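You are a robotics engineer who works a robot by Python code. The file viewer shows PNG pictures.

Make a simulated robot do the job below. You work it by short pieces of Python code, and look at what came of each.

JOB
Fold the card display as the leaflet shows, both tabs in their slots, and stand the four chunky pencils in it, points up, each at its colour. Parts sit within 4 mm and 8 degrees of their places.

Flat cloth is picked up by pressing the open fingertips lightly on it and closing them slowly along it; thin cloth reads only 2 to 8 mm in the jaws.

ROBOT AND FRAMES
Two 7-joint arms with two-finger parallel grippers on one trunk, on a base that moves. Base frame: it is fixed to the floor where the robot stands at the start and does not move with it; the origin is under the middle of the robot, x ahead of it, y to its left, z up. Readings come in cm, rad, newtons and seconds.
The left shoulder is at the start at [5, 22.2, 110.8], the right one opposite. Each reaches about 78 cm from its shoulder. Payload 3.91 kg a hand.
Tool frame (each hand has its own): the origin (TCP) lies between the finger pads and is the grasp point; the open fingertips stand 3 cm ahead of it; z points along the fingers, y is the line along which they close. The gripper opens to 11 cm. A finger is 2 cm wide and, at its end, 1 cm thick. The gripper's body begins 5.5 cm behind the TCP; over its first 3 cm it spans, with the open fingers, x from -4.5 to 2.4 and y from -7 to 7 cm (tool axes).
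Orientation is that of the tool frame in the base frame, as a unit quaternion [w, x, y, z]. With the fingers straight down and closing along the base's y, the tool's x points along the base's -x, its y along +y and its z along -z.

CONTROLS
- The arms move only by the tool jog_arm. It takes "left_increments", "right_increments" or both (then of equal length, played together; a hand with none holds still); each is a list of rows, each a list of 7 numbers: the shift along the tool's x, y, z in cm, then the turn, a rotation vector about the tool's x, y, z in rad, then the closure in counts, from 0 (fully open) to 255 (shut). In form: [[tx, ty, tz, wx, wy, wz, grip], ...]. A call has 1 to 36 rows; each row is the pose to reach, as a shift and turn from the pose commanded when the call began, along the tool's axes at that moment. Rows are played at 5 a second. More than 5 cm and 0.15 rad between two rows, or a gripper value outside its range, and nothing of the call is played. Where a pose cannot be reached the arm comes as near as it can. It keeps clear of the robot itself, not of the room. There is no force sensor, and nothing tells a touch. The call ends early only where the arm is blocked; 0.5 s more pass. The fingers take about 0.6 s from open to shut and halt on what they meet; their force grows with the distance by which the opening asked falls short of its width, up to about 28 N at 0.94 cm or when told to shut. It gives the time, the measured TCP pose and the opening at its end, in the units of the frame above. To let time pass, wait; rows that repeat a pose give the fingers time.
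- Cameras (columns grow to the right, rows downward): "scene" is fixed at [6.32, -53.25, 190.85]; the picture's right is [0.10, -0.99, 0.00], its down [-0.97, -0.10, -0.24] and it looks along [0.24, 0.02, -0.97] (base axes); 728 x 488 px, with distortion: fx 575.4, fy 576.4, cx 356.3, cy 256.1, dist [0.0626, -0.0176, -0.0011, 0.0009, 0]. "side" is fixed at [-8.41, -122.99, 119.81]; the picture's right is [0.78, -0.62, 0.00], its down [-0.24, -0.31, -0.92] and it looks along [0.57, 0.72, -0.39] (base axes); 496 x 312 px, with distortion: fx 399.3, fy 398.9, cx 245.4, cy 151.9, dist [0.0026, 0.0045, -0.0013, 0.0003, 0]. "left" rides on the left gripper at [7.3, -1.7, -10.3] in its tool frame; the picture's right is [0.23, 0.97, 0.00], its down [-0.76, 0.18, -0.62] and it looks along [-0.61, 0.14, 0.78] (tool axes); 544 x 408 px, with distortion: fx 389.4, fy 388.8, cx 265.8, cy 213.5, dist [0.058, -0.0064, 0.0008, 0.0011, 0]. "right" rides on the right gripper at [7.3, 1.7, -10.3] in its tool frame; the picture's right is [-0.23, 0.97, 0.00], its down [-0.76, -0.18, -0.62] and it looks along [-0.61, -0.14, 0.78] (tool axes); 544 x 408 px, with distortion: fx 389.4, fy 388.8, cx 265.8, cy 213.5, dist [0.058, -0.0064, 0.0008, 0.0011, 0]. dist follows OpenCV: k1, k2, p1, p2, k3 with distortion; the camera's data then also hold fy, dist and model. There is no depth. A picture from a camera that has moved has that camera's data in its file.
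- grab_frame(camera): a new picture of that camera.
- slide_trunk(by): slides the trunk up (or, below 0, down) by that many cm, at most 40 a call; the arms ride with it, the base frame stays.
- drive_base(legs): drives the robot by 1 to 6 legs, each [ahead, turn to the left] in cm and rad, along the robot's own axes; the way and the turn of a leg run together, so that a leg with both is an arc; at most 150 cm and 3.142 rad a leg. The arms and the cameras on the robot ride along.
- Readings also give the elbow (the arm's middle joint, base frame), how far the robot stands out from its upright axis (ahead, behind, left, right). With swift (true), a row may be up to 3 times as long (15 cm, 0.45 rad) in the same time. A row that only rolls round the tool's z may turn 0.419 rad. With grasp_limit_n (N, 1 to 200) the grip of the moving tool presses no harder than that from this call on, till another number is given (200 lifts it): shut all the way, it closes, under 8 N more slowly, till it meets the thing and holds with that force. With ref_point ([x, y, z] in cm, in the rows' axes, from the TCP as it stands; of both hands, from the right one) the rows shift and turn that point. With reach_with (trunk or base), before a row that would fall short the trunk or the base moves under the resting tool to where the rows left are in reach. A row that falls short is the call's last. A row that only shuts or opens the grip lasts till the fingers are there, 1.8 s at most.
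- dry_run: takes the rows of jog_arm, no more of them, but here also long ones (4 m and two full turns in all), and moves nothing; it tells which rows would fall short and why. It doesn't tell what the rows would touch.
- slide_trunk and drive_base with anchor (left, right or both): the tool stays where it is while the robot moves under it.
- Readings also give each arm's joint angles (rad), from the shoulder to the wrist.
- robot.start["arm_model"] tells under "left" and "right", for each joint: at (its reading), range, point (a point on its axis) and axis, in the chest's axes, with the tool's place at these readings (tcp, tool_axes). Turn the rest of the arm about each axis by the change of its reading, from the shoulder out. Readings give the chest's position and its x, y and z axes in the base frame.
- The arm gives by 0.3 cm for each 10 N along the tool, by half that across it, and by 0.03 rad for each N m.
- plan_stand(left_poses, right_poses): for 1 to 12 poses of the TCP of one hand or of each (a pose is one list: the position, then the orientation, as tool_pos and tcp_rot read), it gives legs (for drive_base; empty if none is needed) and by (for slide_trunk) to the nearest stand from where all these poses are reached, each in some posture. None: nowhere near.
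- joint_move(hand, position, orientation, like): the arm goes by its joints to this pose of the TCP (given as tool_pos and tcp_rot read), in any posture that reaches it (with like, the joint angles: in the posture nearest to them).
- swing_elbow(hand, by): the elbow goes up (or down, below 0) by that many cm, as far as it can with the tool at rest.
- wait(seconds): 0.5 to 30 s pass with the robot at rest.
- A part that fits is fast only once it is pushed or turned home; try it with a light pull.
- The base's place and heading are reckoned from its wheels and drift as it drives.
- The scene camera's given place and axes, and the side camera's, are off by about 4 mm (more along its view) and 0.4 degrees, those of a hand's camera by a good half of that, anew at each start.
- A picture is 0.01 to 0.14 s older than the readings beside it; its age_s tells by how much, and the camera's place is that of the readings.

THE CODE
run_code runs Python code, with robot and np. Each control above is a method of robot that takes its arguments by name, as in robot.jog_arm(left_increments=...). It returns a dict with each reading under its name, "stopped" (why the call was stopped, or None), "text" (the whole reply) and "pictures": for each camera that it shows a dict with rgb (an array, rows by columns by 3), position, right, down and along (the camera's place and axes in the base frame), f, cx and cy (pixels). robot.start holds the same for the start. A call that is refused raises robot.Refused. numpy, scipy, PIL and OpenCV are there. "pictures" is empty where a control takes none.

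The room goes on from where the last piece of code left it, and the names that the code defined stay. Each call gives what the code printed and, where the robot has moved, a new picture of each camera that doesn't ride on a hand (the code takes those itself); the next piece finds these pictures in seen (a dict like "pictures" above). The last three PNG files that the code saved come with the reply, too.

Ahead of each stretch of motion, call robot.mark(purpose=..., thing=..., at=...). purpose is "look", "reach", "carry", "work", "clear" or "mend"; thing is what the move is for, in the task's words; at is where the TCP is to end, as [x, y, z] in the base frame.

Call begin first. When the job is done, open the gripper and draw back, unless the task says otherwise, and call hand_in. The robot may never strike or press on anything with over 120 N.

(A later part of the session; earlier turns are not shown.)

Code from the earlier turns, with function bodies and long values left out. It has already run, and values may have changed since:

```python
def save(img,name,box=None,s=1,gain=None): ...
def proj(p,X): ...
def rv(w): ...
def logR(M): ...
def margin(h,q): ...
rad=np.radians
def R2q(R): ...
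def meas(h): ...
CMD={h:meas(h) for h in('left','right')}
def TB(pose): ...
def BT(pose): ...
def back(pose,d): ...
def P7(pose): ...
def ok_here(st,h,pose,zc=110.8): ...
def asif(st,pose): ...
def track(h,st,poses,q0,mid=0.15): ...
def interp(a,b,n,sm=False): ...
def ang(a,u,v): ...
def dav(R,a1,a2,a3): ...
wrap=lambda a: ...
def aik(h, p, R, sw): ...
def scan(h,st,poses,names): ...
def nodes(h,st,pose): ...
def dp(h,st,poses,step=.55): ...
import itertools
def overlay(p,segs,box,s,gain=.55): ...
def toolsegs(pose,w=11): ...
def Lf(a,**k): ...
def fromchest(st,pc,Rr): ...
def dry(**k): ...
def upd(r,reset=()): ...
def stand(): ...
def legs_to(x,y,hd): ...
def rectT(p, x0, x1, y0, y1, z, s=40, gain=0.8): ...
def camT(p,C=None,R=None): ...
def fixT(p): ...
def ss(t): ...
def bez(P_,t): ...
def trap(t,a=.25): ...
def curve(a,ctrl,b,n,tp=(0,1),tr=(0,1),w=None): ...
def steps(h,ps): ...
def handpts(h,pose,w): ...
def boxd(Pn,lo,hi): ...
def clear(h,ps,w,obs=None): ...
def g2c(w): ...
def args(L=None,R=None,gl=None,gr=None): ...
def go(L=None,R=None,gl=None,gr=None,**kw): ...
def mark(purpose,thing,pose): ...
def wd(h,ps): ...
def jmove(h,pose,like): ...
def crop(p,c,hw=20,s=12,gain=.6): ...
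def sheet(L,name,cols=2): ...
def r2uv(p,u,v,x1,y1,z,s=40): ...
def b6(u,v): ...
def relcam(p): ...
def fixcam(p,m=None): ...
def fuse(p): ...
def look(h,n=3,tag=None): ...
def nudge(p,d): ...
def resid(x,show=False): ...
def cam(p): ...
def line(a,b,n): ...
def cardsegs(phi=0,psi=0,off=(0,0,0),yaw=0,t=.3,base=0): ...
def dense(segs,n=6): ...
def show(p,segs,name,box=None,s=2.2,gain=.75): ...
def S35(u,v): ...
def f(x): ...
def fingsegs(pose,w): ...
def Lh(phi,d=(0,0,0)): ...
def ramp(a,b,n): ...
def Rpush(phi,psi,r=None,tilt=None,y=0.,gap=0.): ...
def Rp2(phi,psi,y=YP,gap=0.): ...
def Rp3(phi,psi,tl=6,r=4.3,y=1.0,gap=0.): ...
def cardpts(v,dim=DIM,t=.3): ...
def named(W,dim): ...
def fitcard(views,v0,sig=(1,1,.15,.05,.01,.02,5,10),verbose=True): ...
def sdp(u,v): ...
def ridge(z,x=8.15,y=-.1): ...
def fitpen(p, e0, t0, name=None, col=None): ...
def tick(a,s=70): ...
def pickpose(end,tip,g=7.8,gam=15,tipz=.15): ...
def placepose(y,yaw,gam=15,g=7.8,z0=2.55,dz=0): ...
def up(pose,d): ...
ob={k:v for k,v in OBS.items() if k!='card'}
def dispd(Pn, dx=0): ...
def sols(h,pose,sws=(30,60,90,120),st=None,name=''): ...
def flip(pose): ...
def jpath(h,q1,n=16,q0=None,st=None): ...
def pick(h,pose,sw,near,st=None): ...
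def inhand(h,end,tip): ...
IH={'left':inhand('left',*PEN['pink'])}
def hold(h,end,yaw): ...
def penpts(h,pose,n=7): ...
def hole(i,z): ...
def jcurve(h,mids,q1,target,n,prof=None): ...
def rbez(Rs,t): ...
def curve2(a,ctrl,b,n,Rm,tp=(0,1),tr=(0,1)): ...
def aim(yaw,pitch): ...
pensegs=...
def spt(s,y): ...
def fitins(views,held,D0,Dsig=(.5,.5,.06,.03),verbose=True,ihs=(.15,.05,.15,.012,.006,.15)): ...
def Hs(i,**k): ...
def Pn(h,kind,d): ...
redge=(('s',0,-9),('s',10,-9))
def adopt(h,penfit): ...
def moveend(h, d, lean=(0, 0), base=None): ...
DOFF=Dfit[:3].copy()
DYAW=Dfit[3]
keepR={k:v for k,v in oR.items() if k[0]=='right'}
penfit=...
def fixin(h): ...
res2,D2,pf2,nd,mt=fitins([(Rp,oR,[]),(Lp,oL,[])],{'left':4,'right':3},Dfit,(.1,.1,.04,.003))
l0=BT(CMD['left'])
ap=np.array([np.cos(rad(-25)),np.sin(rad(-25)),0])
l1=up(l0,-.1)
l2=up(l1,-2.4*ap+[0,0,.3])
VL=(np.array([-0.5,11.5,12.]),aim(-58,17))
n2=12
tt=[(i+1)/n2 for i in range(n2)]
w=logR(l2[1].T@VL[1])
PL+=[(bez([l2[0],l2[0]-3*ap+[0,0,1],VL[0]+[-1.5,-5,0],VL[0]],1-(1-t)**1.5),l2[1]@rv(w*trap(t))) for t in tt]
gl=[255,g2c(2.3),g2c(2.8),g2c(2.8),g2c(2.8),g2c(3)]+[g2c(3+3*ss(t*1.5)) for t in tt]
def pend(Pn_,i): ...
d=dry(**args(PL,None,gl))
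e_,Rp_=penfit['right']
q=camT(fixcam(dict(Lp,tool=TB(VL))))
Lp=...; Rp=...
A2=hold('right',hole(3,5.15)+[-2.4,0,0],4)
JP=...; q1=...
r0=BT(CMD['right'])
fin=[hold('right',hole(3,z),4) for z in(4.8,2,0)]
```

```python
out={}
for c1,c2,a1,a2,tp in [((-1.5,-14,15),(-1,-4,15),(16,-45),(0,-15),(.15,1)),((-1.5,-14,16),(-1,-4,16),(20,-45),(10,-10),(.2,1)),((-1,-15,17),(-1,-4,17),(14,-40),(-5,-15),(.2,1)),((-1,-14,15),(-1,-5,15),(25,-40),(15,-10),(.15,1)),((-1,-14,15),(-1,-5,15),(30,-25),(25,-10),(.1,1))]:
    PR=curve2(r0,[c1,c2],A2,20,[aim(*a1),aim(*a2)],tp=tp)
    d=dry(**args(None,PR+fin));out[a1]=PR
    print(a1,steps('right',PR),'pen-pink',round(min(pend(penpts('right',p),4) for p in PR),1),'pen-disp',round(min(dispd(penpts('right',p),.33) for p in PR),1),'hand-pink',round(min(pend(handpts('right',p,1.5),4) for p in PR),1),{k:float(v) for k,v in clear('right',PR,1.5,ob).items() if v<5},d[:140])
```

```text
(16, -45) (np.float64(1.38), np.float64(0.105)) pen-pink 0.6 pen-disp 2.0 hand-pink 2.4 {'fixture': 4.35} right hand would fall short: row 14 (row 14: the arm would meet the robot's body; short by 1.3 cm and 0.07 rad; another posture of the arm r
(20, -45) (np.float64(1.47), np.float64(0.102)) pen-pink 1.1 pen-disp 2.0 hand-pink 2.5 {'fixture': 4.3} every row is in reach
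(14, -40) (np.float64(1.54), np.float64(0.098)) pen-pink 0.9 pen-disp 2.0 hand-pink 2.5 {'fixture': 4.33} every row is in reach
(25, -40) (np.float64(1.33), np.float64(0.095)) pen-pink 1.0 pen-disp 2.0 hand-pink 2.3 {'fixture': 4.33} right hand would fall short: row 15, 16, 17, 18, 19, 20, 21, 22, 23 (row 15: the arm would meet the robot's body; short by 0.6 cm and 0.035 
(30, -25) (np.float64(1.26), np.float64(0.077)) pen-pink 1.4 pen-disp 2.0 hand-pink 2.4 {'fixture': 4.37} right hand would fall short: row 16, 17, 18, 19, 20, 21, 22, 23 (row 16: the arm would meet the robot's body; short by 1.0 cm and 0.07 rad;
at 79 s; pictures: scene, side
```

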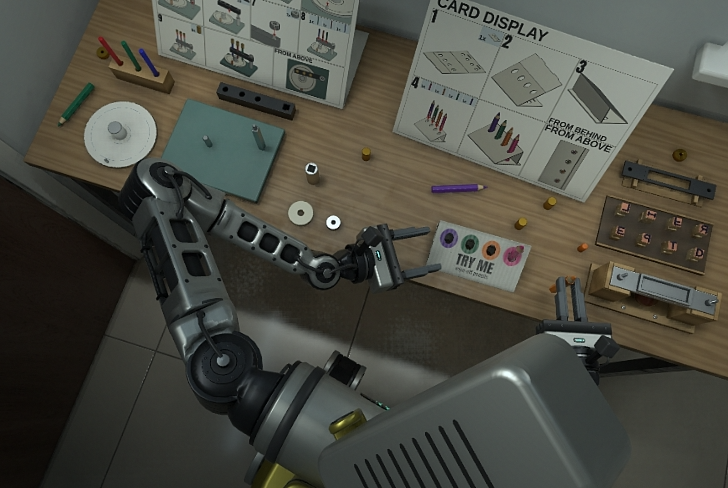

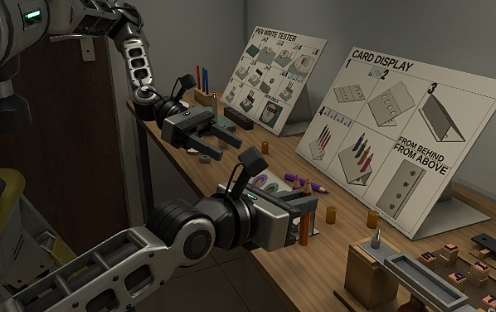

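```python
c=[]
for x_,y_,z_,yw,sw in itertools.product((-2,0),(-12,-9,-6),(5,8),(8,),(45,60,75)):
    A_=hold('right',[x_,y_,z_],yw)
    try:q1=pick('right',A_,sw,[.5,.6,-1.2,2.1,-.6,-.8,-1.8])
    except: continue
    if q1[5]>0: continue
    JP=jpath('right',q1,30)
    c.append((round(min(pend(penpts('right',p),4) for p in JP),1),(x_,y_,z_,yw,sw),round(margin('right',q1),2),'zmax',round(max(penpts('right',p)[0,2] for p in JP),1),'disp',round(min(dispd(penpts('right',p),.33) for p in JP),1),'fix',float(clear('right',JP,1.5,{'f':ob['fixture']})['f']),q1.round(2)))
for r_ in sorted(c,key=lambda r:-r[0])[:16]:print(*r_)
```

```text
4.3 (-2, -12, 5, 8, 45) 0.18 zmax 13.4 disp 5.2 fix 5.31 [-0.28  0.7  -0.43  2.33 -0.46 -0.51 -2.21]
4.3 (-2, -12, 8, 8, 45) 0.09 zmax 16.7 disp 5.5 fix 5.4 [-0.25  0.72 -0.4   2.42 -0.31 -0.6  -2.32]
3.8 (0, -12, 8, 8, 45) 0.15 zmax 17.1 disp 5.4 fix 5.38 [-0.15  0.71 -0.45  2.37 -0.28 -0.62 -2.32]
3.7 (-2, -12, 5, 8, 60) 0.18 zmax 14.0 disp 5.0 fix 5.43 [-0.1   0.91 -0.68  2.33 -0.68 -0.64 -1.83]
3.7 (-2, -12, 8, 8, 60) 0.09 zmax 17.2 disp 5.4 fix 5.5 [-0.08  0.93 -0.64  2.42 -0.53 -0.7  -1.94]
3.6 (0, -12, 5, 8, 45) 0.23 zmax 13.9 disp 5.0 fix 5.3 [-0.19  0.7  -0.48  2.28 -0.41 -0.53 -2.22]
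3.4 (-2, -9, 5, 8, 45) 0.17 zmax 14.7 disp 4.9 fix 5.5 [-0.14  0.74 -0.66  2.34 -0.63 -0.66 -2.03]
3.4 (-2, -9, 8, 8, 45) 0.09 zmax 18.0 disp 5.2 fix 5.6 [-0.1   0.75 -0.64  2.43 -0.5  -0.73 -2.14]
3.2 (0, -12, 8, 8, 60) 0.15 zmax 17.6 disp 5.3 fix 5.51 [ 0.04  0.91 -0.69  2.37 -0.48 -0.71 -1.95]
3.1 (-2, -12, 5, 8, 75) 0.18 zmax 15.6 disp 4.8 fix 5.73 [ 0.22  1.06 -1.06  2.33 -0.79 -0.81 -1.56]
3.0 (-2, -12, 8, 8, 75) 0.09 zmax 18.5 disp 5.0 fix 5.8 [ 0.26  1.09 -1.02  2.42 -0.66 -0.84 -1.64]
3.0 (-2, -9, 5, 8, 60) 0.17 zmax 16.2 disp 4.8 fix 5.72 [ 0.11  0.91 -0.96  2.34 -0.75 -0.82 -1.75]
3.0 (0, -12, 5, 8, 60) 0.23 zmax 14.5 disp 4.9 fix 5.43 [ 0.    0.89 -0.73  2.28 -0.63 -0.65 -1.85]
3.0 (0, -9, 8, 8, 45) 0.14 zmax 18.4 disp 5.2 fix 5.57 [-0.02  0.73 -0.66  2.37 -0.44 -0.74 -2.17]
2.9 (-2, -9, 8, 8, 60) 0.09 zmax 19.3 disp 5.1 fix 5.8 [ 0.15  0.92 -0.93  2.43 -0.62 -0.87 -1.85]
2.8 (-2, -6, 5, 8, 45) 0.18 zmax 16.5 disp 4.8 fix 5.73 [ 0.04  0.75 -0.91  2.33 -0.73 -0.82 -1.93]
at 79 s; pictures: none, as the robot has not moved
```

```python
A_=hold('right',[-1.3,-9,5.2],8);q1=pick('right',A_,47,[.5,.6,-1.2,2.1,-.6,-.8,-1.8])
mark('carry','orange pencil',A_);jmove('right',A_,q1)
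A2=hold('right',hole(3,5.1)+[-1.9,0,0],4)
PR=curve(A_,[A_[0]+[.5,4.5,.2]],A2,9);d=dry(**args(None,PR+fin));print(d,round(min(pend(penpts('right',p),4) for p in PR),1))
if d.startswith('every'):
    mark('carry','orange pencil',A2);go(None,PR)
    Lp=look('left',3,'or pre');Rp=look('right',3,'or pre')
    sg=cardsegs(145,125,DOFF,DYAW)[3:12]+pensegs('right');show(Lp,sg,'a.png');show(Rp,sg,'b.png')
```

```text
Traceback (most recent call last):
  File "code70", line 3, in <module>
    mark('carry','orange pencil',A_);jmove('right',A_,q1)
                                     ~~~~~^^^^^^^^^^^^^^^
  File "code24", line 3, in jmove
    p=TB(pose);r=robot.joint_move(hand=h,position=[float(v) for v in p[0]],orientation=R2q(p[1]),like=[float(v) for v in like]);upd(r);CMD[h]=p
                 ~~~~~~~~~~~~~~~~^^^^^^^^^^^^^^^^^^^^^^^^^^^^^^^^^^^^^^^^^^^^^^^^^^^^^^^^^^^^^^^^^^^^^^^^^^^^^^^^^^^^^^^^^^^^^^
Refused: it found no way there; nothing moved
at 79 s; pictures: scene, side
```

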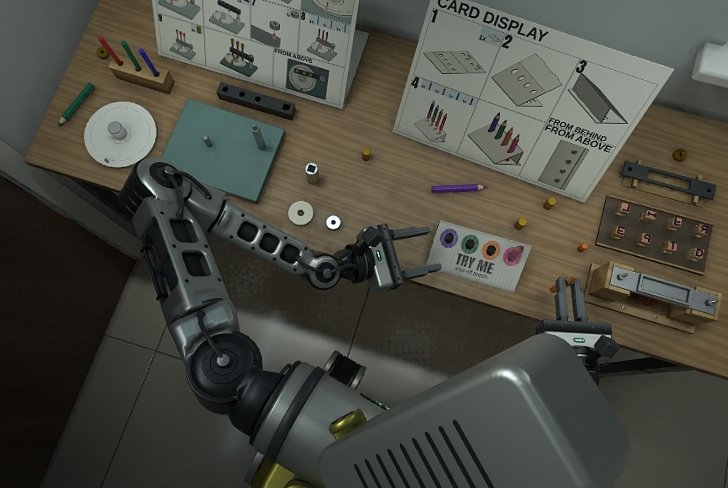

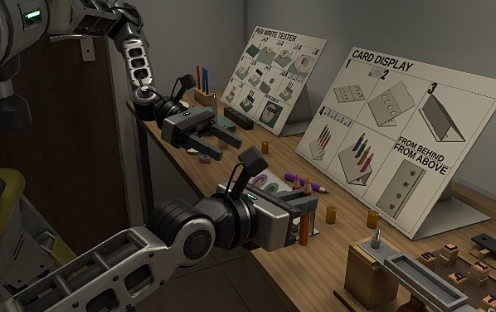

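```python
r0=BT(CMD['right']);A2=hold('right',hole(3,5.1)+[-2.2,0,0],4);fin=[hold('right',hole(3,z),4) for z in(4.8,2,0)]
w0=r0[0]-19*r0[1][:,2];w1=A2[0]-19*A2[1][:,2];print(w0,w1)
def wpath(n,pk,yw,lift,t0):
    out=[]
    for i in range(1,n+1):
        t=i/n;s=trap((t-t0)/(1-t0));b=np.sin(np.pi*trap(t,.15)**.85)
        wr=w0+(w1-w0)*s+np.array([0,0,lift*b]);R=aim(14+(4-14)*s+yw*b,10-pk*b);out.append((wr+19*R[:,2],R))
    out[-1]=A2;return out
c=[]
for pk,yw,lift,t0 in itertools.product((24,30),(-4,3),(0,2),(.2,.32)):
    PR=wpath(22,pk,yw,lift,t0);d=dry(**args(None,PR+fin))
    print((pk,yw,lift,t0),steps('right',PR),'pen-pink',round(min(pend(penpts('right',p,12),4) for p in PR),1),'zmax',round(max(penpts('right',p)[0,2] for p in PR),1),d[:90])
```

```text
[-18.614 -20.14   16.045] [-17.246  -3.48   16.621]
(24, -4, 0, 0.2) (np.float64(1.56), np.float64(0.077)) pen-pink -0.3 zmax 14.3 right hand would fall short: row 15, 16, 17, 18, 19, 20, 21, 22, 23, 24, 25 (row 15: the a
(24, -4, 0, 0.32) (np.float64(1.71), np.float64(0.077)) pen-pink 0.0 zmax 14.2 right hand would fall short: row 16, 17, 18, 19, 20, 21, 22, 23, 24, 25 (row 16: the arm w
(24, -4, 2, 0.2) (np.float64(1.81), np.float64(0.077)) pen-pink -0.2 zmax 16.3 right hand would fall short: row 15, 16, 17, 18, 19, 20, 21, 22, 23, 24, 25 (row 15: the a
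(24, -4, 2, 0.32) (np.float64(1.88), np.float64(0.077)) pen-pink 0.0 zmax 16.2 right hand would fall short: row 16, 17, 18, 19, 20, 21, 22, 23, 24, 25 (row 16: the arm w
(24, 3, 0, 0.2) (np.float64(1.45), np.float64(0.076)) pen-pink 0.1 zmax 14.3 right hand would fall short: row 16, 17, 18, 19, 20, 21, 22, 23, 24, 25 (row 16: the arm w
(24, 3, 0, 0.32) (np.float64(1.48), np.float64(0.076)) pen-pink 0.1 zmax 14.2 every row is in reach
(24, 3, 2, 0.2) (np.float64(1.8), np.float64(0.076)) pen-pink 0.8 zmax 16.3 right hand would fall short: row 16, 17, 18, 19, 20, 21, 22, 23, 24, 25 (row 16: the arm w
(24, 3, 2, 0.32) (np.float64(1.8), np.float64(0.076)) pen-pink 0.1 zmax 16.2 right hand would fall short: row 17, 18, 19, 20, 21, 22, 23, 24, 25 (row 17: the arm would
(30, -4, 0, 0.2) (np.float64(1.81), np.float64(0.095)) pen-pink -0.3 zmax 16.8 right hand would fall short: row 15, 16, 17, 18, 19, 20, 21, 22, 23, 24, 25 (row 15: the a
(30, -4, 0, 0.32) (np.float64(1.88), np.float64(0.095)) pen-pink -0.3 zmax 16.7 every row is in reach
(30, -4, 2, 0.2) (np.float64(2.17), np.float64(0.095)) pen-pink 0.2 zmax 18.8 right hand would fall short: row 15, 16, 17, 18, 19, 20, 21, 22, 23, 24, 25 (row 15: the a
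(30, -4, 2, 0.32) (np.float64(2.17), np.float64(0.095)) pen-pink -0.3 zmax 18.7 right hand would fall short: row 16, 17, 18, 19, 20, 21, 22, 23, 24, 25 (row 16: the arm w
(30, 3, 0, 0.2) (np.float64(1.8), np.float64(0.095)) pen-pink 0.8 zmax 16.8 right hand would fall short: row 16, 17, 18, 19, 20, 21, 22, 23, 24, 25 (row 16: the arm w
(30, 3, 0, 0.32) (np.float64(1.8), np.float64(0.095)) pen-pink 0.0 zmax 16.7 right hand would fall short: row 17, 18, 19, 20, 21, 22, 23, 24, 25 (row 17: the arm would
(30, 3, 2, 0.2) (np.float64(2.16), np.float64(0.095)) pen-pink 1.4 zmax 18.8 right hand would fall short: row 16, 17, 18, 19, 20, 21, 22, 23, 24, 25 (row 16: the arm w
(30, 3, 2, 0.32) (np.float64(2.16), np.float64(0.095)) pen-pink 0.8 zmax 18.7 every row is in reach
at 79 s; pictures: scene, side
```

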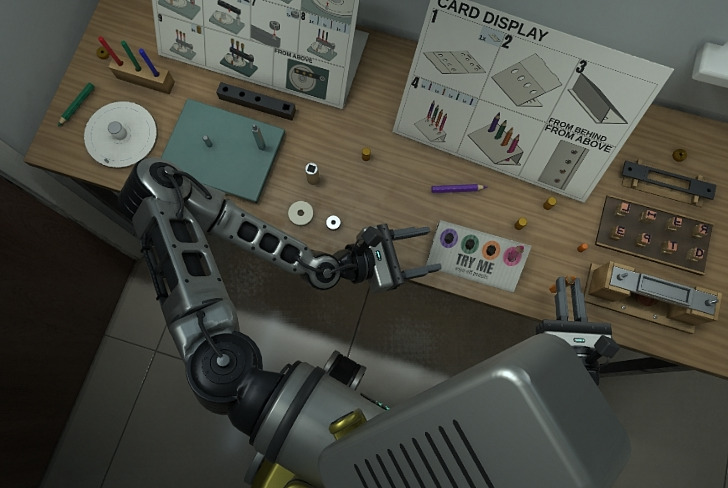

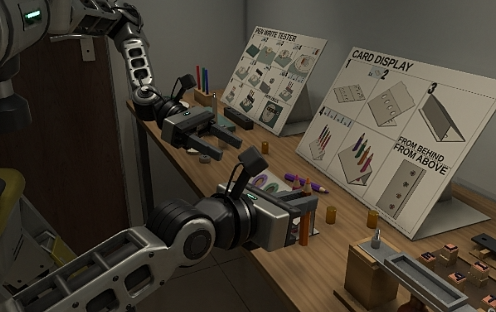

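```python
for yw in(16,20,24,28,32):
    ap=np.array([np.cos(rad(yw)),np.sin(rad(yw)),0])
    A2=hold('right',hole(3,5.1)-2.1*ap,yw);fin=[hold('right',hole(3,z),yw) for z in(4.8,2,0)];fin.append(up(fin[-1],-5*ap))
    PR=curve(r0,[(-1.5,-12,13.5),A2[0]-2.5*ap+[0,0,.5]],A2,12)
    print(yw,steps('right',PR),'pen-pink',round(min(pend(penpts('right',p,12),4) for p in PR),1),'hand-pink',round(min(pend(handpts('right',p,2.3),4) for p in PR+line(fin[2],fin[3],10)+fin),2),dry(**args(None,PR+fin))[:150])
sols('right',hold('right',hole(3,2),24),(0,10,20,30,45,60))
```

```text
16 (np.float64(1.75), np.float64(0.004)) pen-pink 3.2 hand-pink 1.11 right hand would fall short: row 13 (row 13: the arm would meet the robot's body; short by 2.1 cm and 0.0 rad; another posture of the arm reaches the 
20 (np.float64(1.69), np.float64(0.012)) pen-pink 3.1 hand-pink 1.02 every row is in reach
24 (np.float64(1.63), np.float64(0.019)) pen-pink 2.9 hand-pink 0.82 every row is in reach
28 (np.float64(1.57), np.float64(0.027)) pen-pink 2.8 hand-pink 0.55 every row is in reach
32 (np.float64(1.52), np.float64(0.035)) pen-pink 2.6 hand-pink 0.29 every row is in reach
right 
   sw 0 [-0.1  0.  -0.3  2.  -2.4  0.6 -0.7] | [-0.1  0.  -0.3  2.   0.7 -0.6  2.5]
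   sw 10 [-0.1  0.2 -0.4  2.  -2.5  0.5 -0.5] | [-0.1  0.2 -0.4  2.   0.6 -0.5  2.7]
   sw 20 [-0.   0.3 -0.5  2.  -2.7  0.4 -0.2] | [-0.   0.3 -0.5  2.   0.4 -0.4  3. ]
   sw 30 [ 0.1  0.4 -0.6  2.   0.2 -0.4 -2.9]
   sw 45 [ 0.2  0.6 -0.8  2.  -0.2 -0.4 -2.3]
   sw 60 [ 0.4  0.7 -1.1  2.   2.6  0.5  1.3] | [ 0.4  0.7 -1.1  2.  -0.6 -0.5 -1.8]
at 79 s; pictures: scene, side
```

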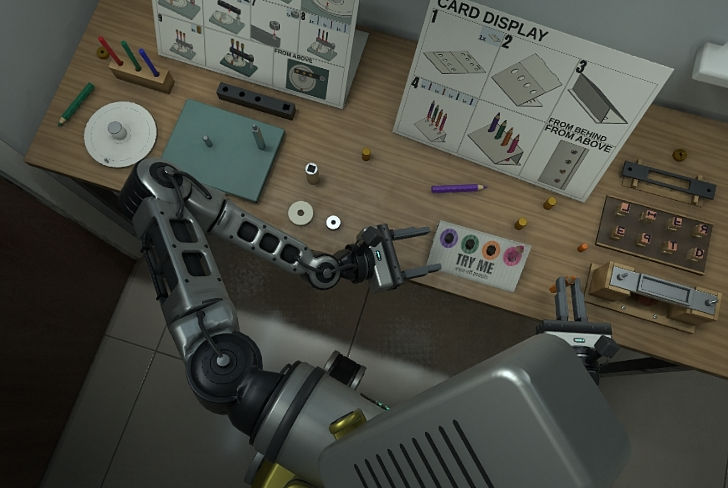

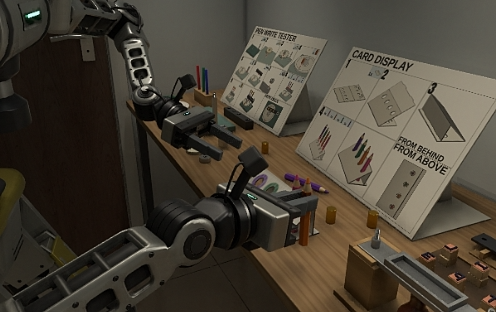

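```python
yw=24;ap=np.array([np.cos(rad(yw)),np.sin(rad(yw)),0])
A2=hold('right',hole(3,5.1)-1.8*ap,yw);PR=curve(r0,[(-1.5,-12,13.5),A2[0]-2.5*ap+[0,0,.5]],A2,12)
mark('carry','orange pencil',A2);go(None,PR)
Lp=look('left',3,'or pre');Rp=look('right',3,'or pre')
sg=cardsegs(145,125,DOFF,DYAW)[3:12]+pensegs('right');show(Lp,sg,'a.png');show(Rp,sg,'b.png')
```

```text
right at [ 2.26 -3.73 13.33] err [0.07 0.03 0.01] rot err [ 0.001  0.001 -0.004] w 1.44 q [-0.096, 0.227, -0.358, 2.122, -2.639, 0.572, -0.293] elbow [-42. -18.   8.]
right joints allow a turn about the tool's z of [0.698, -2.967]
t 81.6 chest [-5.73, -54.75, 115.16]
at 82 s; pictures: scene, side, a.png, b.png
```

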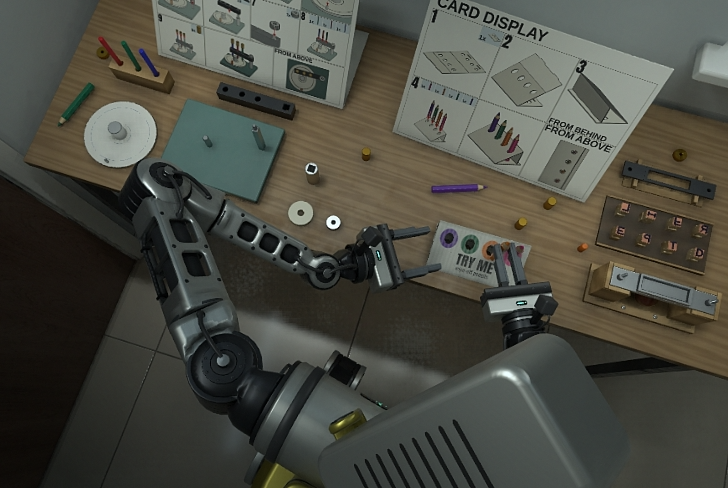

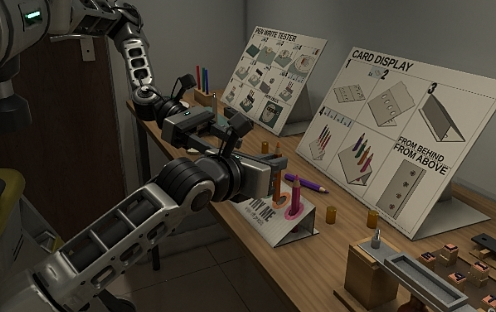

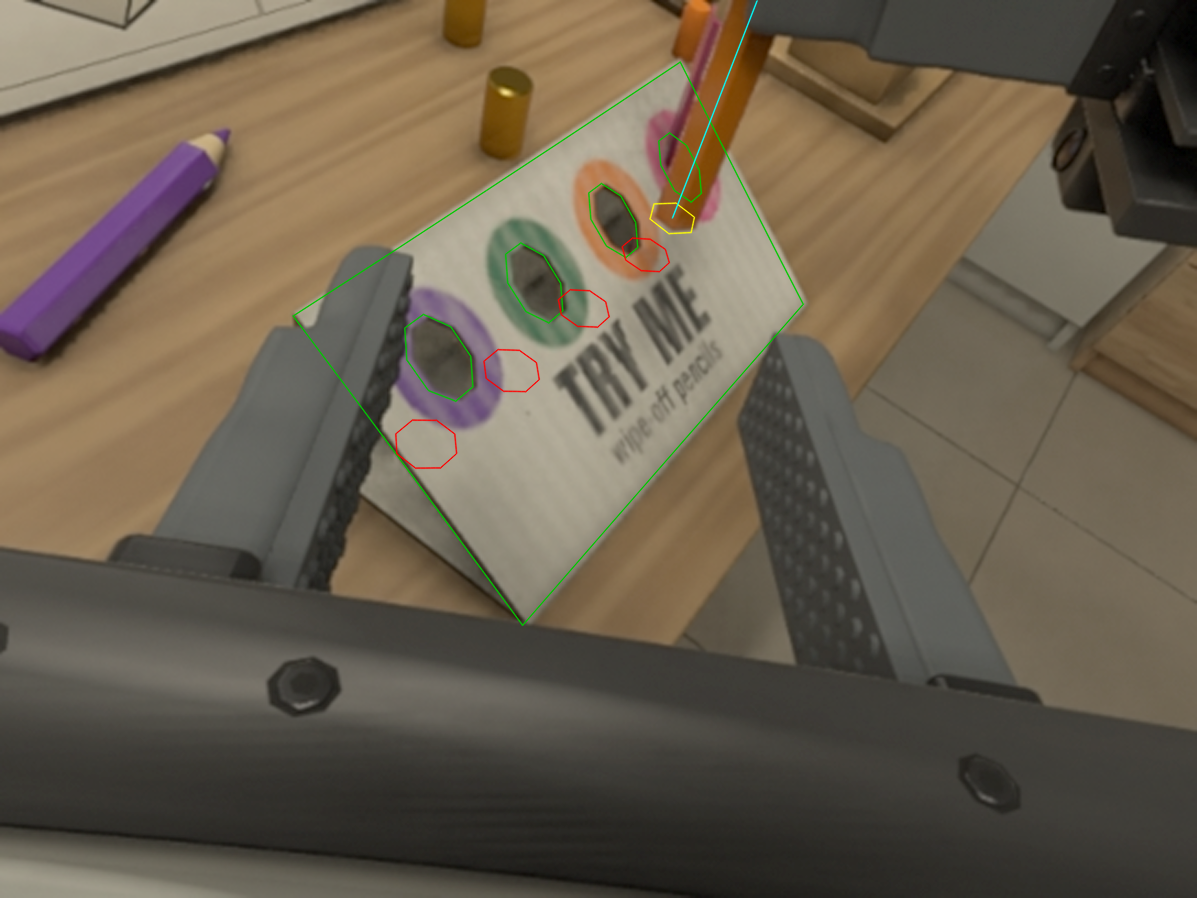

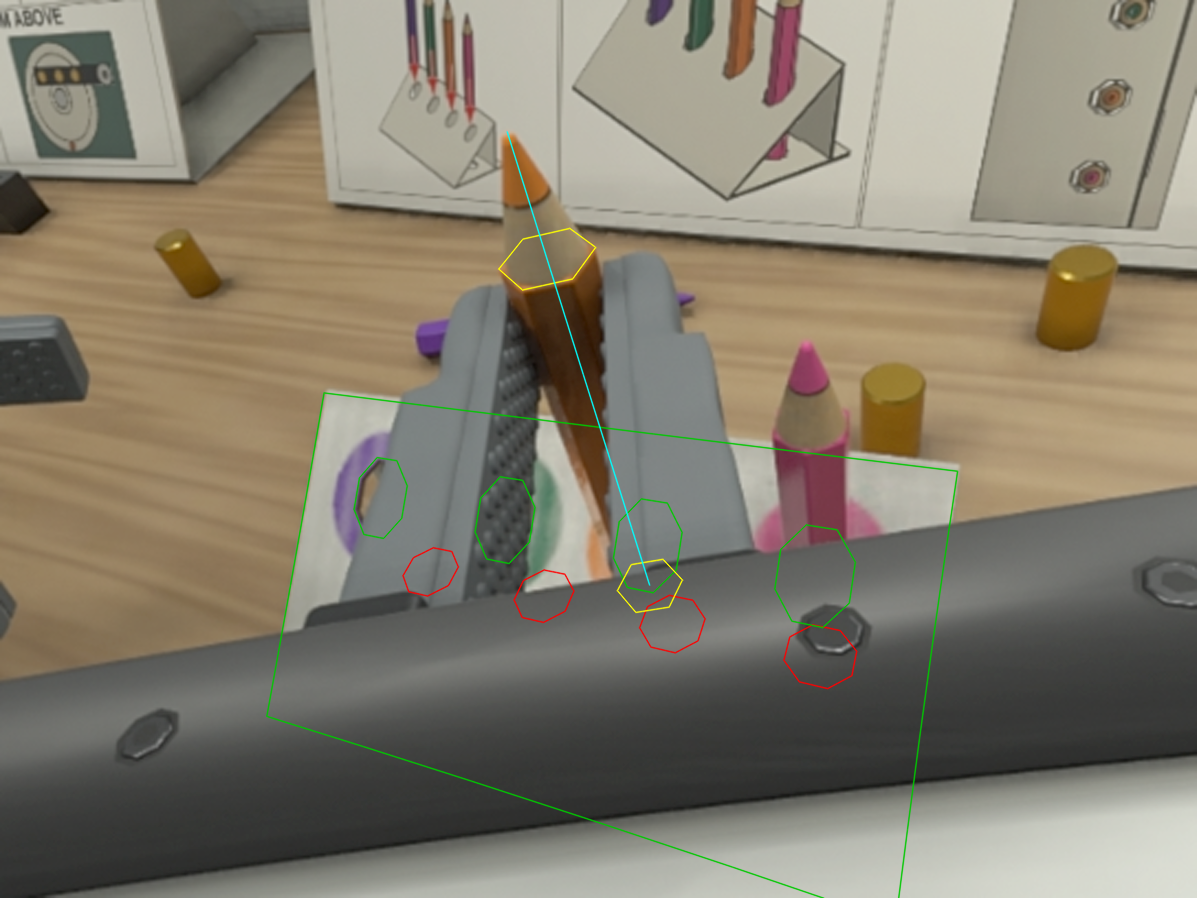

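```python
sheet([crop(Lp,(295,92),30,10,.9),crop(Lp,(325,40),30,10,.9),crop(Lp,(245,128),30,10,.9),crop(Lp,(202,162),30,10,.9)],'a.png')
sheet([crop(Rp,(160,200),35,9,.9),crop(Rp,(420,220),35,9,.9),crop(Rp,(268,240),35,9,.9),crop(Lp,(238,270),35,9,.9)],'b.png')
```

```text
at 82 s; pictures: a.png, b.png
```

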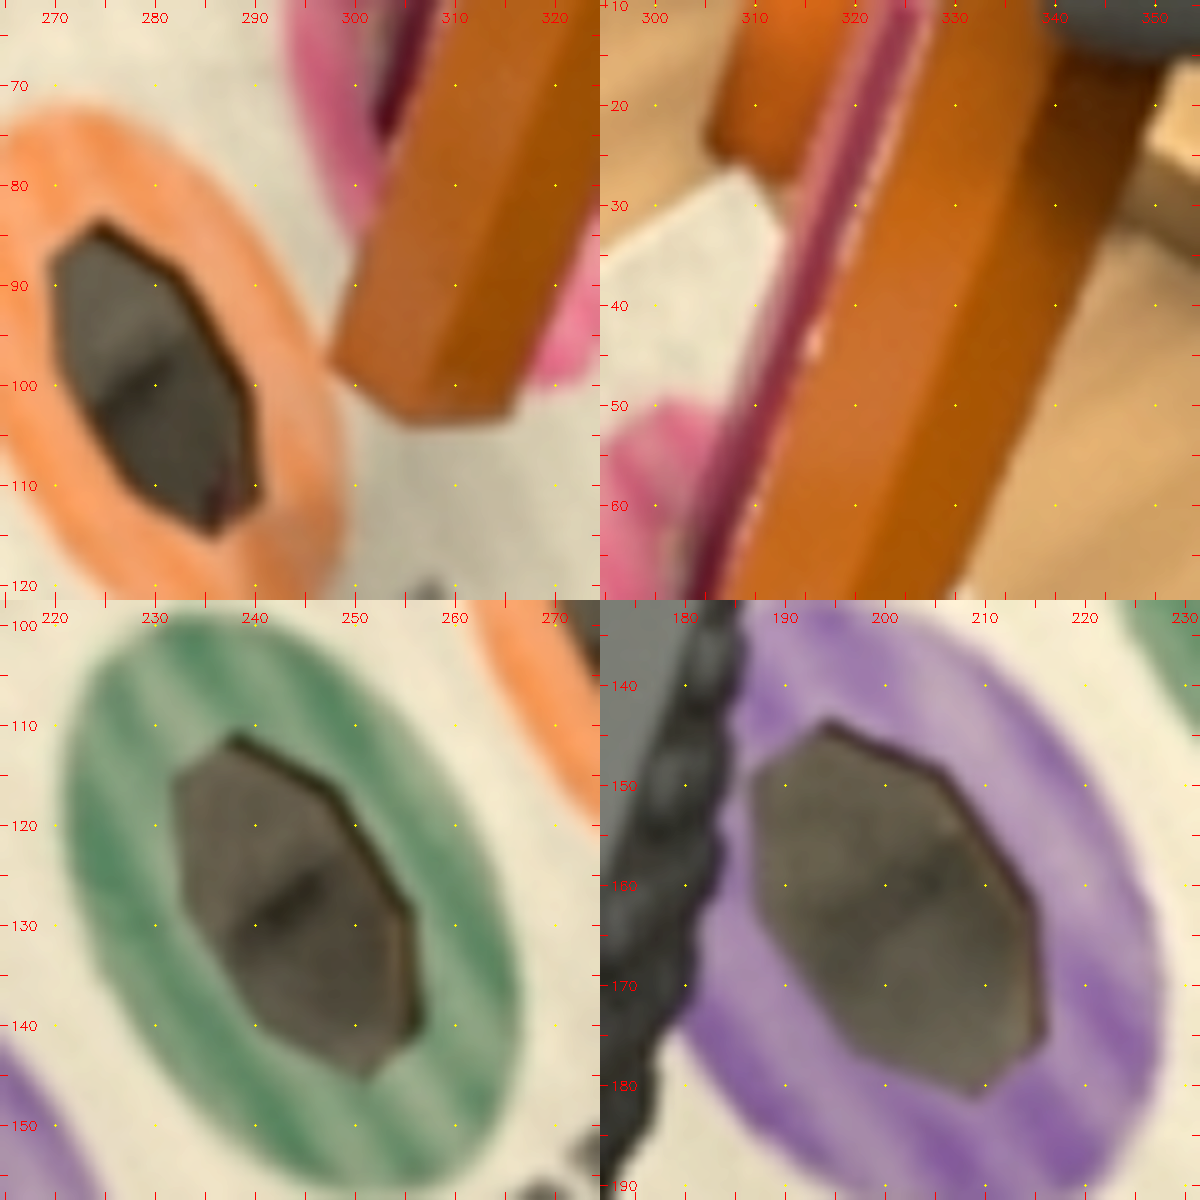

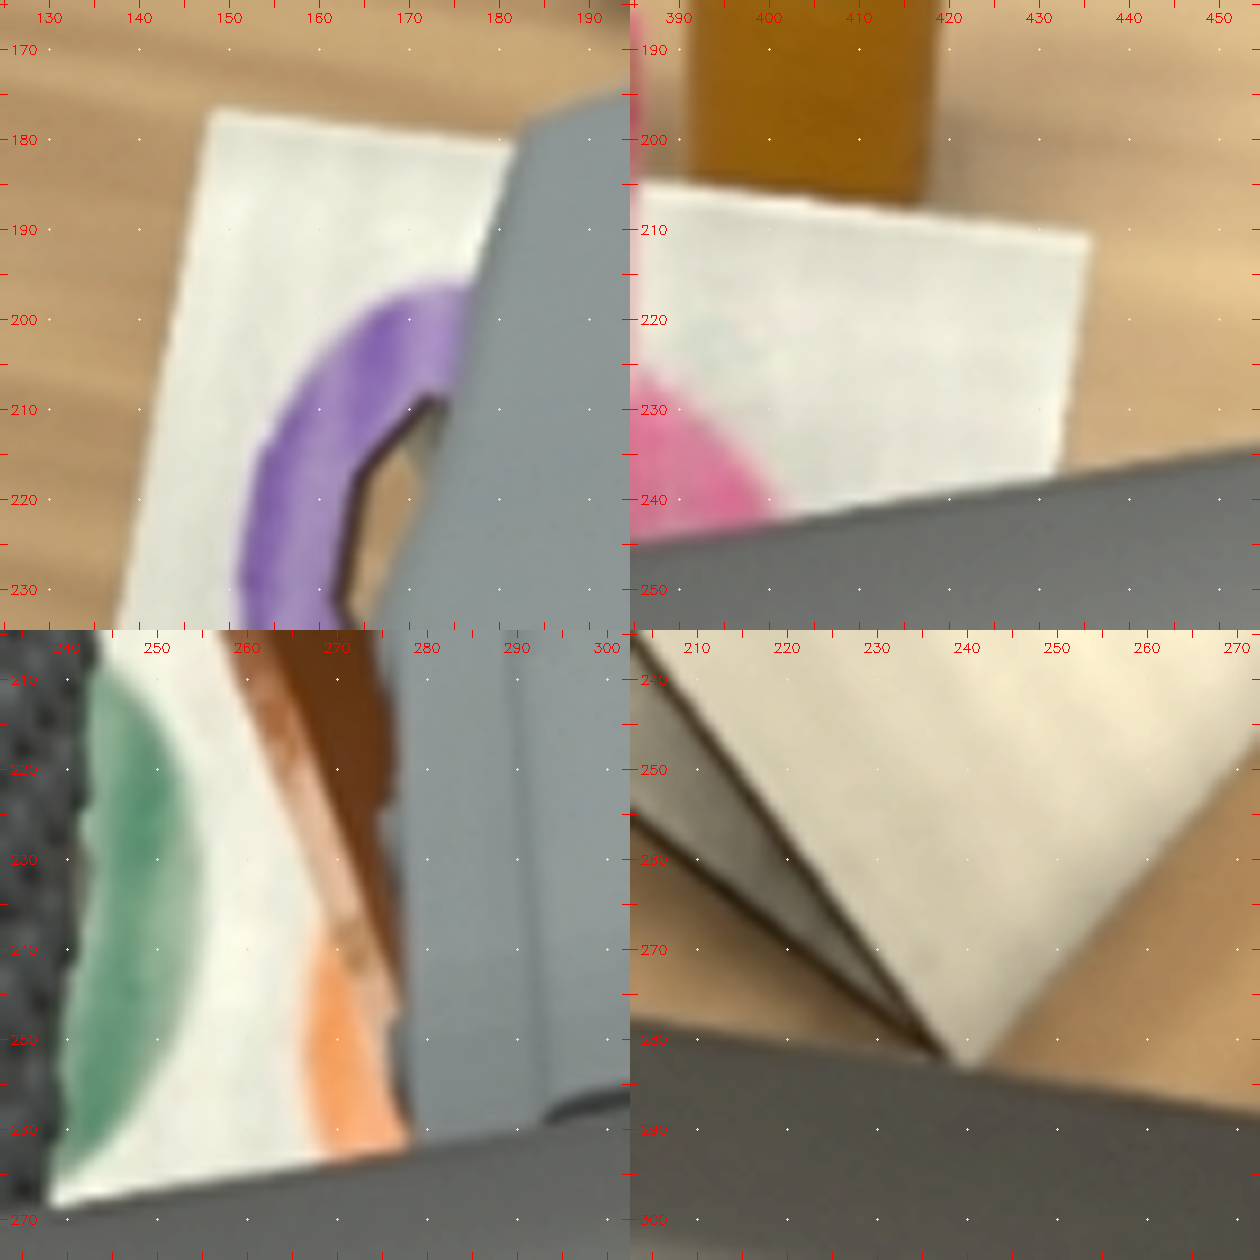

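```python
HL={**Hs(3,TL=(269.2,87.7),TR=(274.7,82.9),RU=(283,88.3),RD=(290,99.7),BR=(291,111.3),BL=(285.8,115.8),LD=(277,110.5),LU=(270.3,99.3)),**Hs(2,TL=(231.5,115.5),TR=(238,110.3),RU=(248,116),RD=(256,128.3),BR=(257.2,140.3),BL=(250.8,145.8),LD=(240.3,140.3),LU=(232.8,128)),**Hs(1,TL=(186.2,149.3),TR=(194.3,142.8),RU=(206,148.3),RD=(215.3,162),BR=(216.3,175.5),BL=(208.8,182),LD=(196.5,176.5),LU=(187,162.5))}
oL={**HL,**Pn('right','b',{2:(297.3,98),3:(305.5,104.5),4:(315.8,103.8)}),('s',10.1,-9):(308.7,26)}
oR={**keepR,**Hs(1,TL=(171.8,208.3),LU=(163,217),LD=(161.2,231.3)),('s',10.1,9):(147.8,176.3),('s',10.1,-9):(436,210.3)}
E=lambda h,k:((h,'b',k),(h,'t',k));ledge=(('s',0,9),('s',10,9))
res_,Dfit,penfit,nd,mt=fitins([(Lp,oL,[(E('right',3),(337,24)),(E('right',3),(319,69)),(E('right',4),(348.2,25)),(E('right',4),(330,69))]),(Rp,oR,[(ledge,(137.5,234)),(redge,(432.2,236)),(E('right',3),(256.5,205)),(E('right',3),(277.5,260))])],{'right':3},D2,(.15,.15,.04,.005))
```

```text
left rms 0.28 [] [ 0.4 -0.1 -0.4 -0.2]
right rms 0.47 [] [-0.1  0.1 -0.5  0.2]
D [ 0.275  0.018 -0.05   0.006] dims [ 1.13  0.84  0.77  9.35 11.36]
right end - hole foot [-1.678 -0.721  5.173] lean [ 0.    -0.002] sd [0.027 0.038 0.041 0.005 0.005] nudge [-0.007 -0.008  0.01   0.002  0.001 -0.002] inhand [ 0.038  0.002 -0.107  0.001  0.    -0.045]
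{'left': array([-0.005, -0.006, -0.001,  0.001,  0.   ,  0.   ]), 'right': array([-0.   , -0.   ,  0.023, -0.   , -0.   ,  0.001])}
at 82 s; pictures: none, as the robot has not moved
```

```python
v=res_['right'];B1=moveend('right',[-v[0],-v[1],4.85-v[2]],v[3:])
PR=line(BT(CMD['right']),B1,6)
mark('carry','orange pencil',B1);go(None,PR)
Lp=look('left',3,'or at');Rp=look('right',3,'or at')
sheet([crop(Lp,(285,88),30,10,.9),crop(Lp,(305,35),30,10,.9),crop(Lp,(245,128),30,10,.9),crop(Lp,(202,162),30,10,.9)],'a.png')
sheet([crop(Rp,(150,220),35,9,.9),crop(Rp,(425,230),35,9,.9)],'b.png')
```

```text
right at [ 3.85 -2.93 13.09] err [-0.01  0.1   0.09] rot err [ 0.005  0.002 -0.006] w 1.44 q [-0.047, 0.192, -0.374, 2.059, -2.648, 0.571, -0.3] elbow [-40. -17.   8.]
right joints allow a turn about the tool's z of [0.524, -2.967]
t 83.0 chest [-5.73, -54.76, 115.16]
at 83 s; pictures: scene, side, a.png, b.png
```

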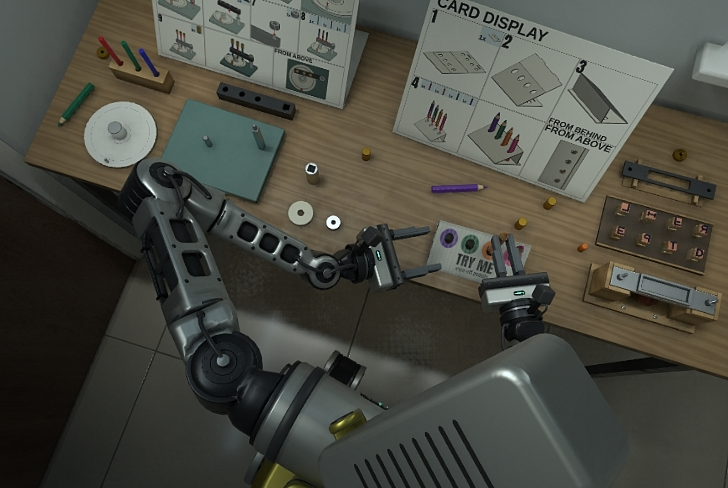

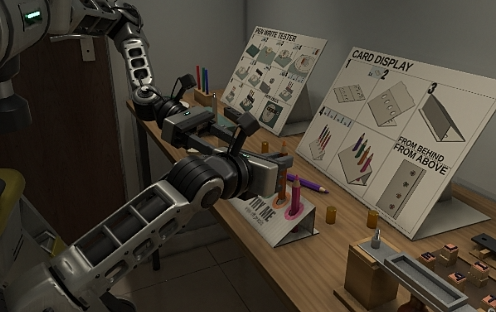

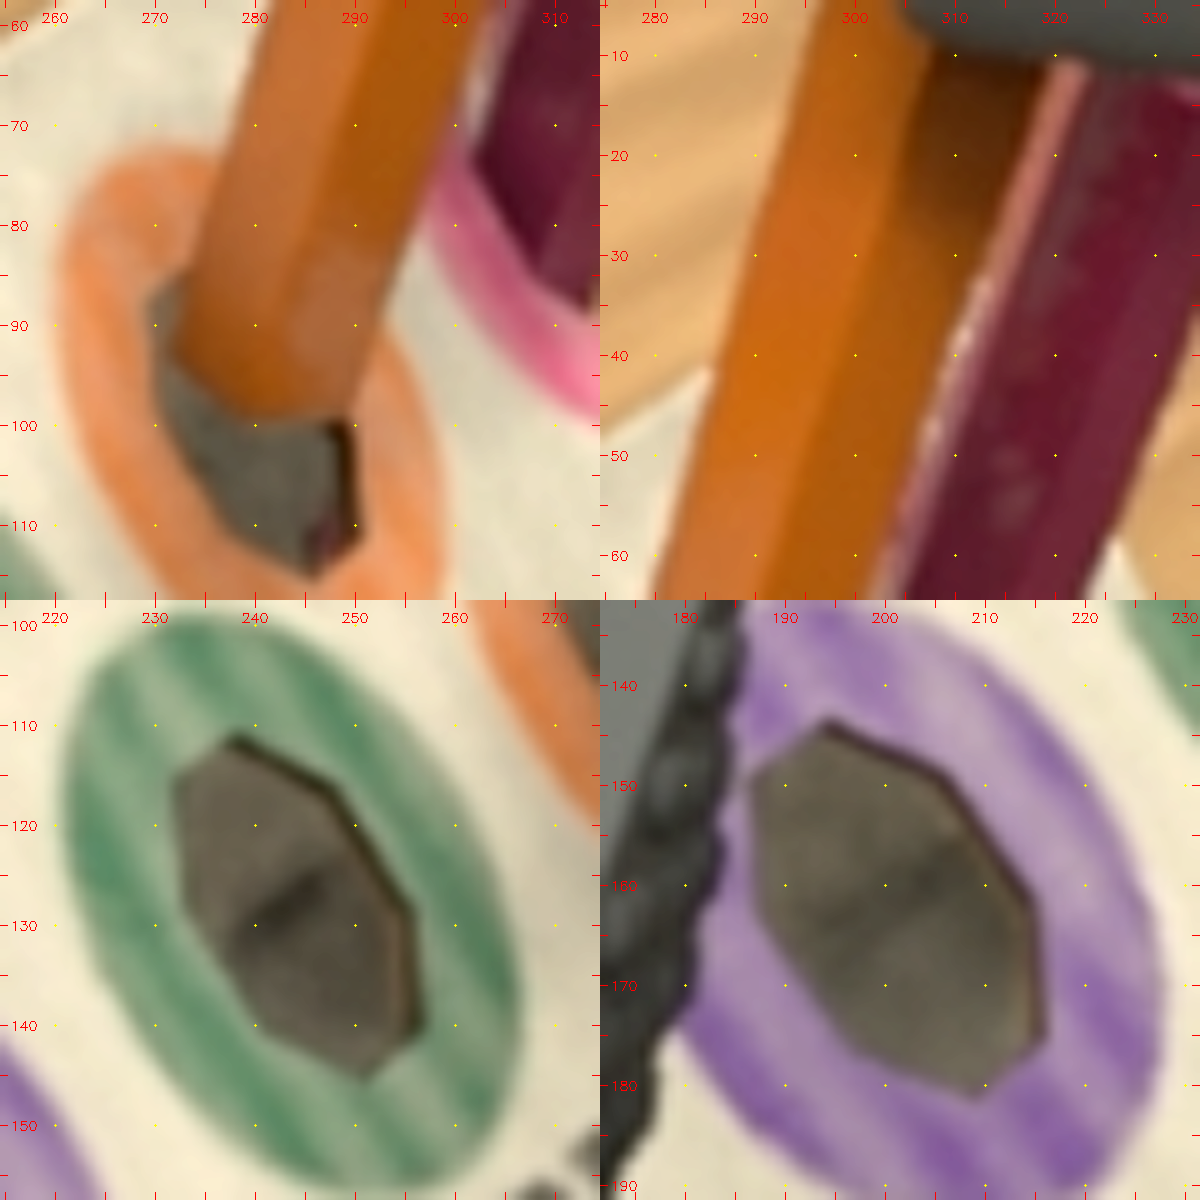

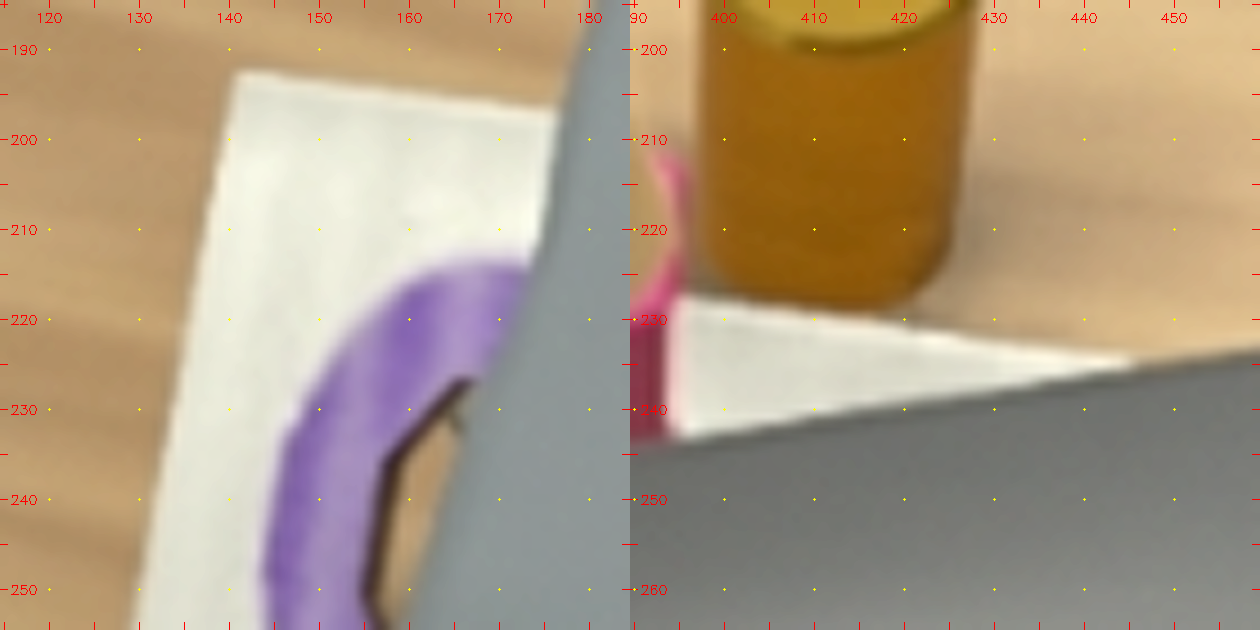

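```python
oL={**HL,**Pn('right','b',{2:(271.6,93.3),3:(279,99.8),4:(289.3,99.2)})}
oR={**keepR,**Hs(1,TL=(165.3,226.3),LU=(156.5,235.5),LD=(154.5,251)),('s',10.1,9):(140.5,192)}
rdg=(('s',10.1,9),('s',10.1,-9))
res_,Dfit,penfit,nd,mt=fitins([(Lp,oL,[(E('right',3),(305.5,20)),(E('right',3),(289.7,63)),(E('right',4),(316.8,20)),(E('right',4),(301.3,63))]),(Rp,oR,[(ledge,(129,254)),(rdg,(440,233.5))])],{'right':3},Dfit,(.08,.08,.04,.003))
v=res_['right']
if np.hypot(*v[:2])<.15:
    B2=moveend('right',[-v[0]*.8,-v[1]*.8,0]);dz=-(v[2]-.08)
    PR=[up(B2,dz*t) for t in(.01,.05,.12,.22,.34,.47,.6,.72,.82,.9,.96,1.)]
    d=dry(**args(None,PR));print(d)
    if d.startswith('every'):
        mark('carry','orange pencil',PR[-1]);go(None,PR)
        Lp=look('left',3,'or in');Rp=look('right',3,'or in');save(Lp['rgb'],'a.png',None,2.2,.8);save(Rp['rgb'],'b.png',None,2.2,.8)
```

```text
left rms 0.28 [] [ 1.  -0.9 -0.2 -0.6]
right rms 0.48 [] [-0.3 -0.3]
D [ 0.275  0.023 -0.048  0.006] dims [ 1.13  0.83  0.76  9.37 11.38]
right end - hole foot [-0.006 -0.027  4.835] lean [-0.006 -0.002] sd [0.033 0.055 0.047 0.006 0.006] nudge [-0.042 -0.027  0.006  0.003  0.    -0.004] inhand [ 0.024  0.007 -0.128  0.006 -0.001 -0.052]
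{'left': array([-0.002, -0.007,  0.007,  0.001, -0.   ,  0.   ]), 'right': array([-0.001, -0.003,  0.003, -0.001,  0.   ,  0.001])}
every row is in reach
right at [ 3.87 -2.94  8.35] err [-0.    0.06  0.1 ] rot err [ 0.006 -0.001 -0.006] w 1.44 q [-0.065, 0.236, -0.426, 1.925, -2.581, 0.391, -0.365] elbow [-41. -18.   8.]
right joints allow a turn about the tool's z of [0.873, -2.967]
t 85.6 chest [-5.75, -54.75, 115.16]
at 86 s; pictures: scene, side, a.png, b.png
```

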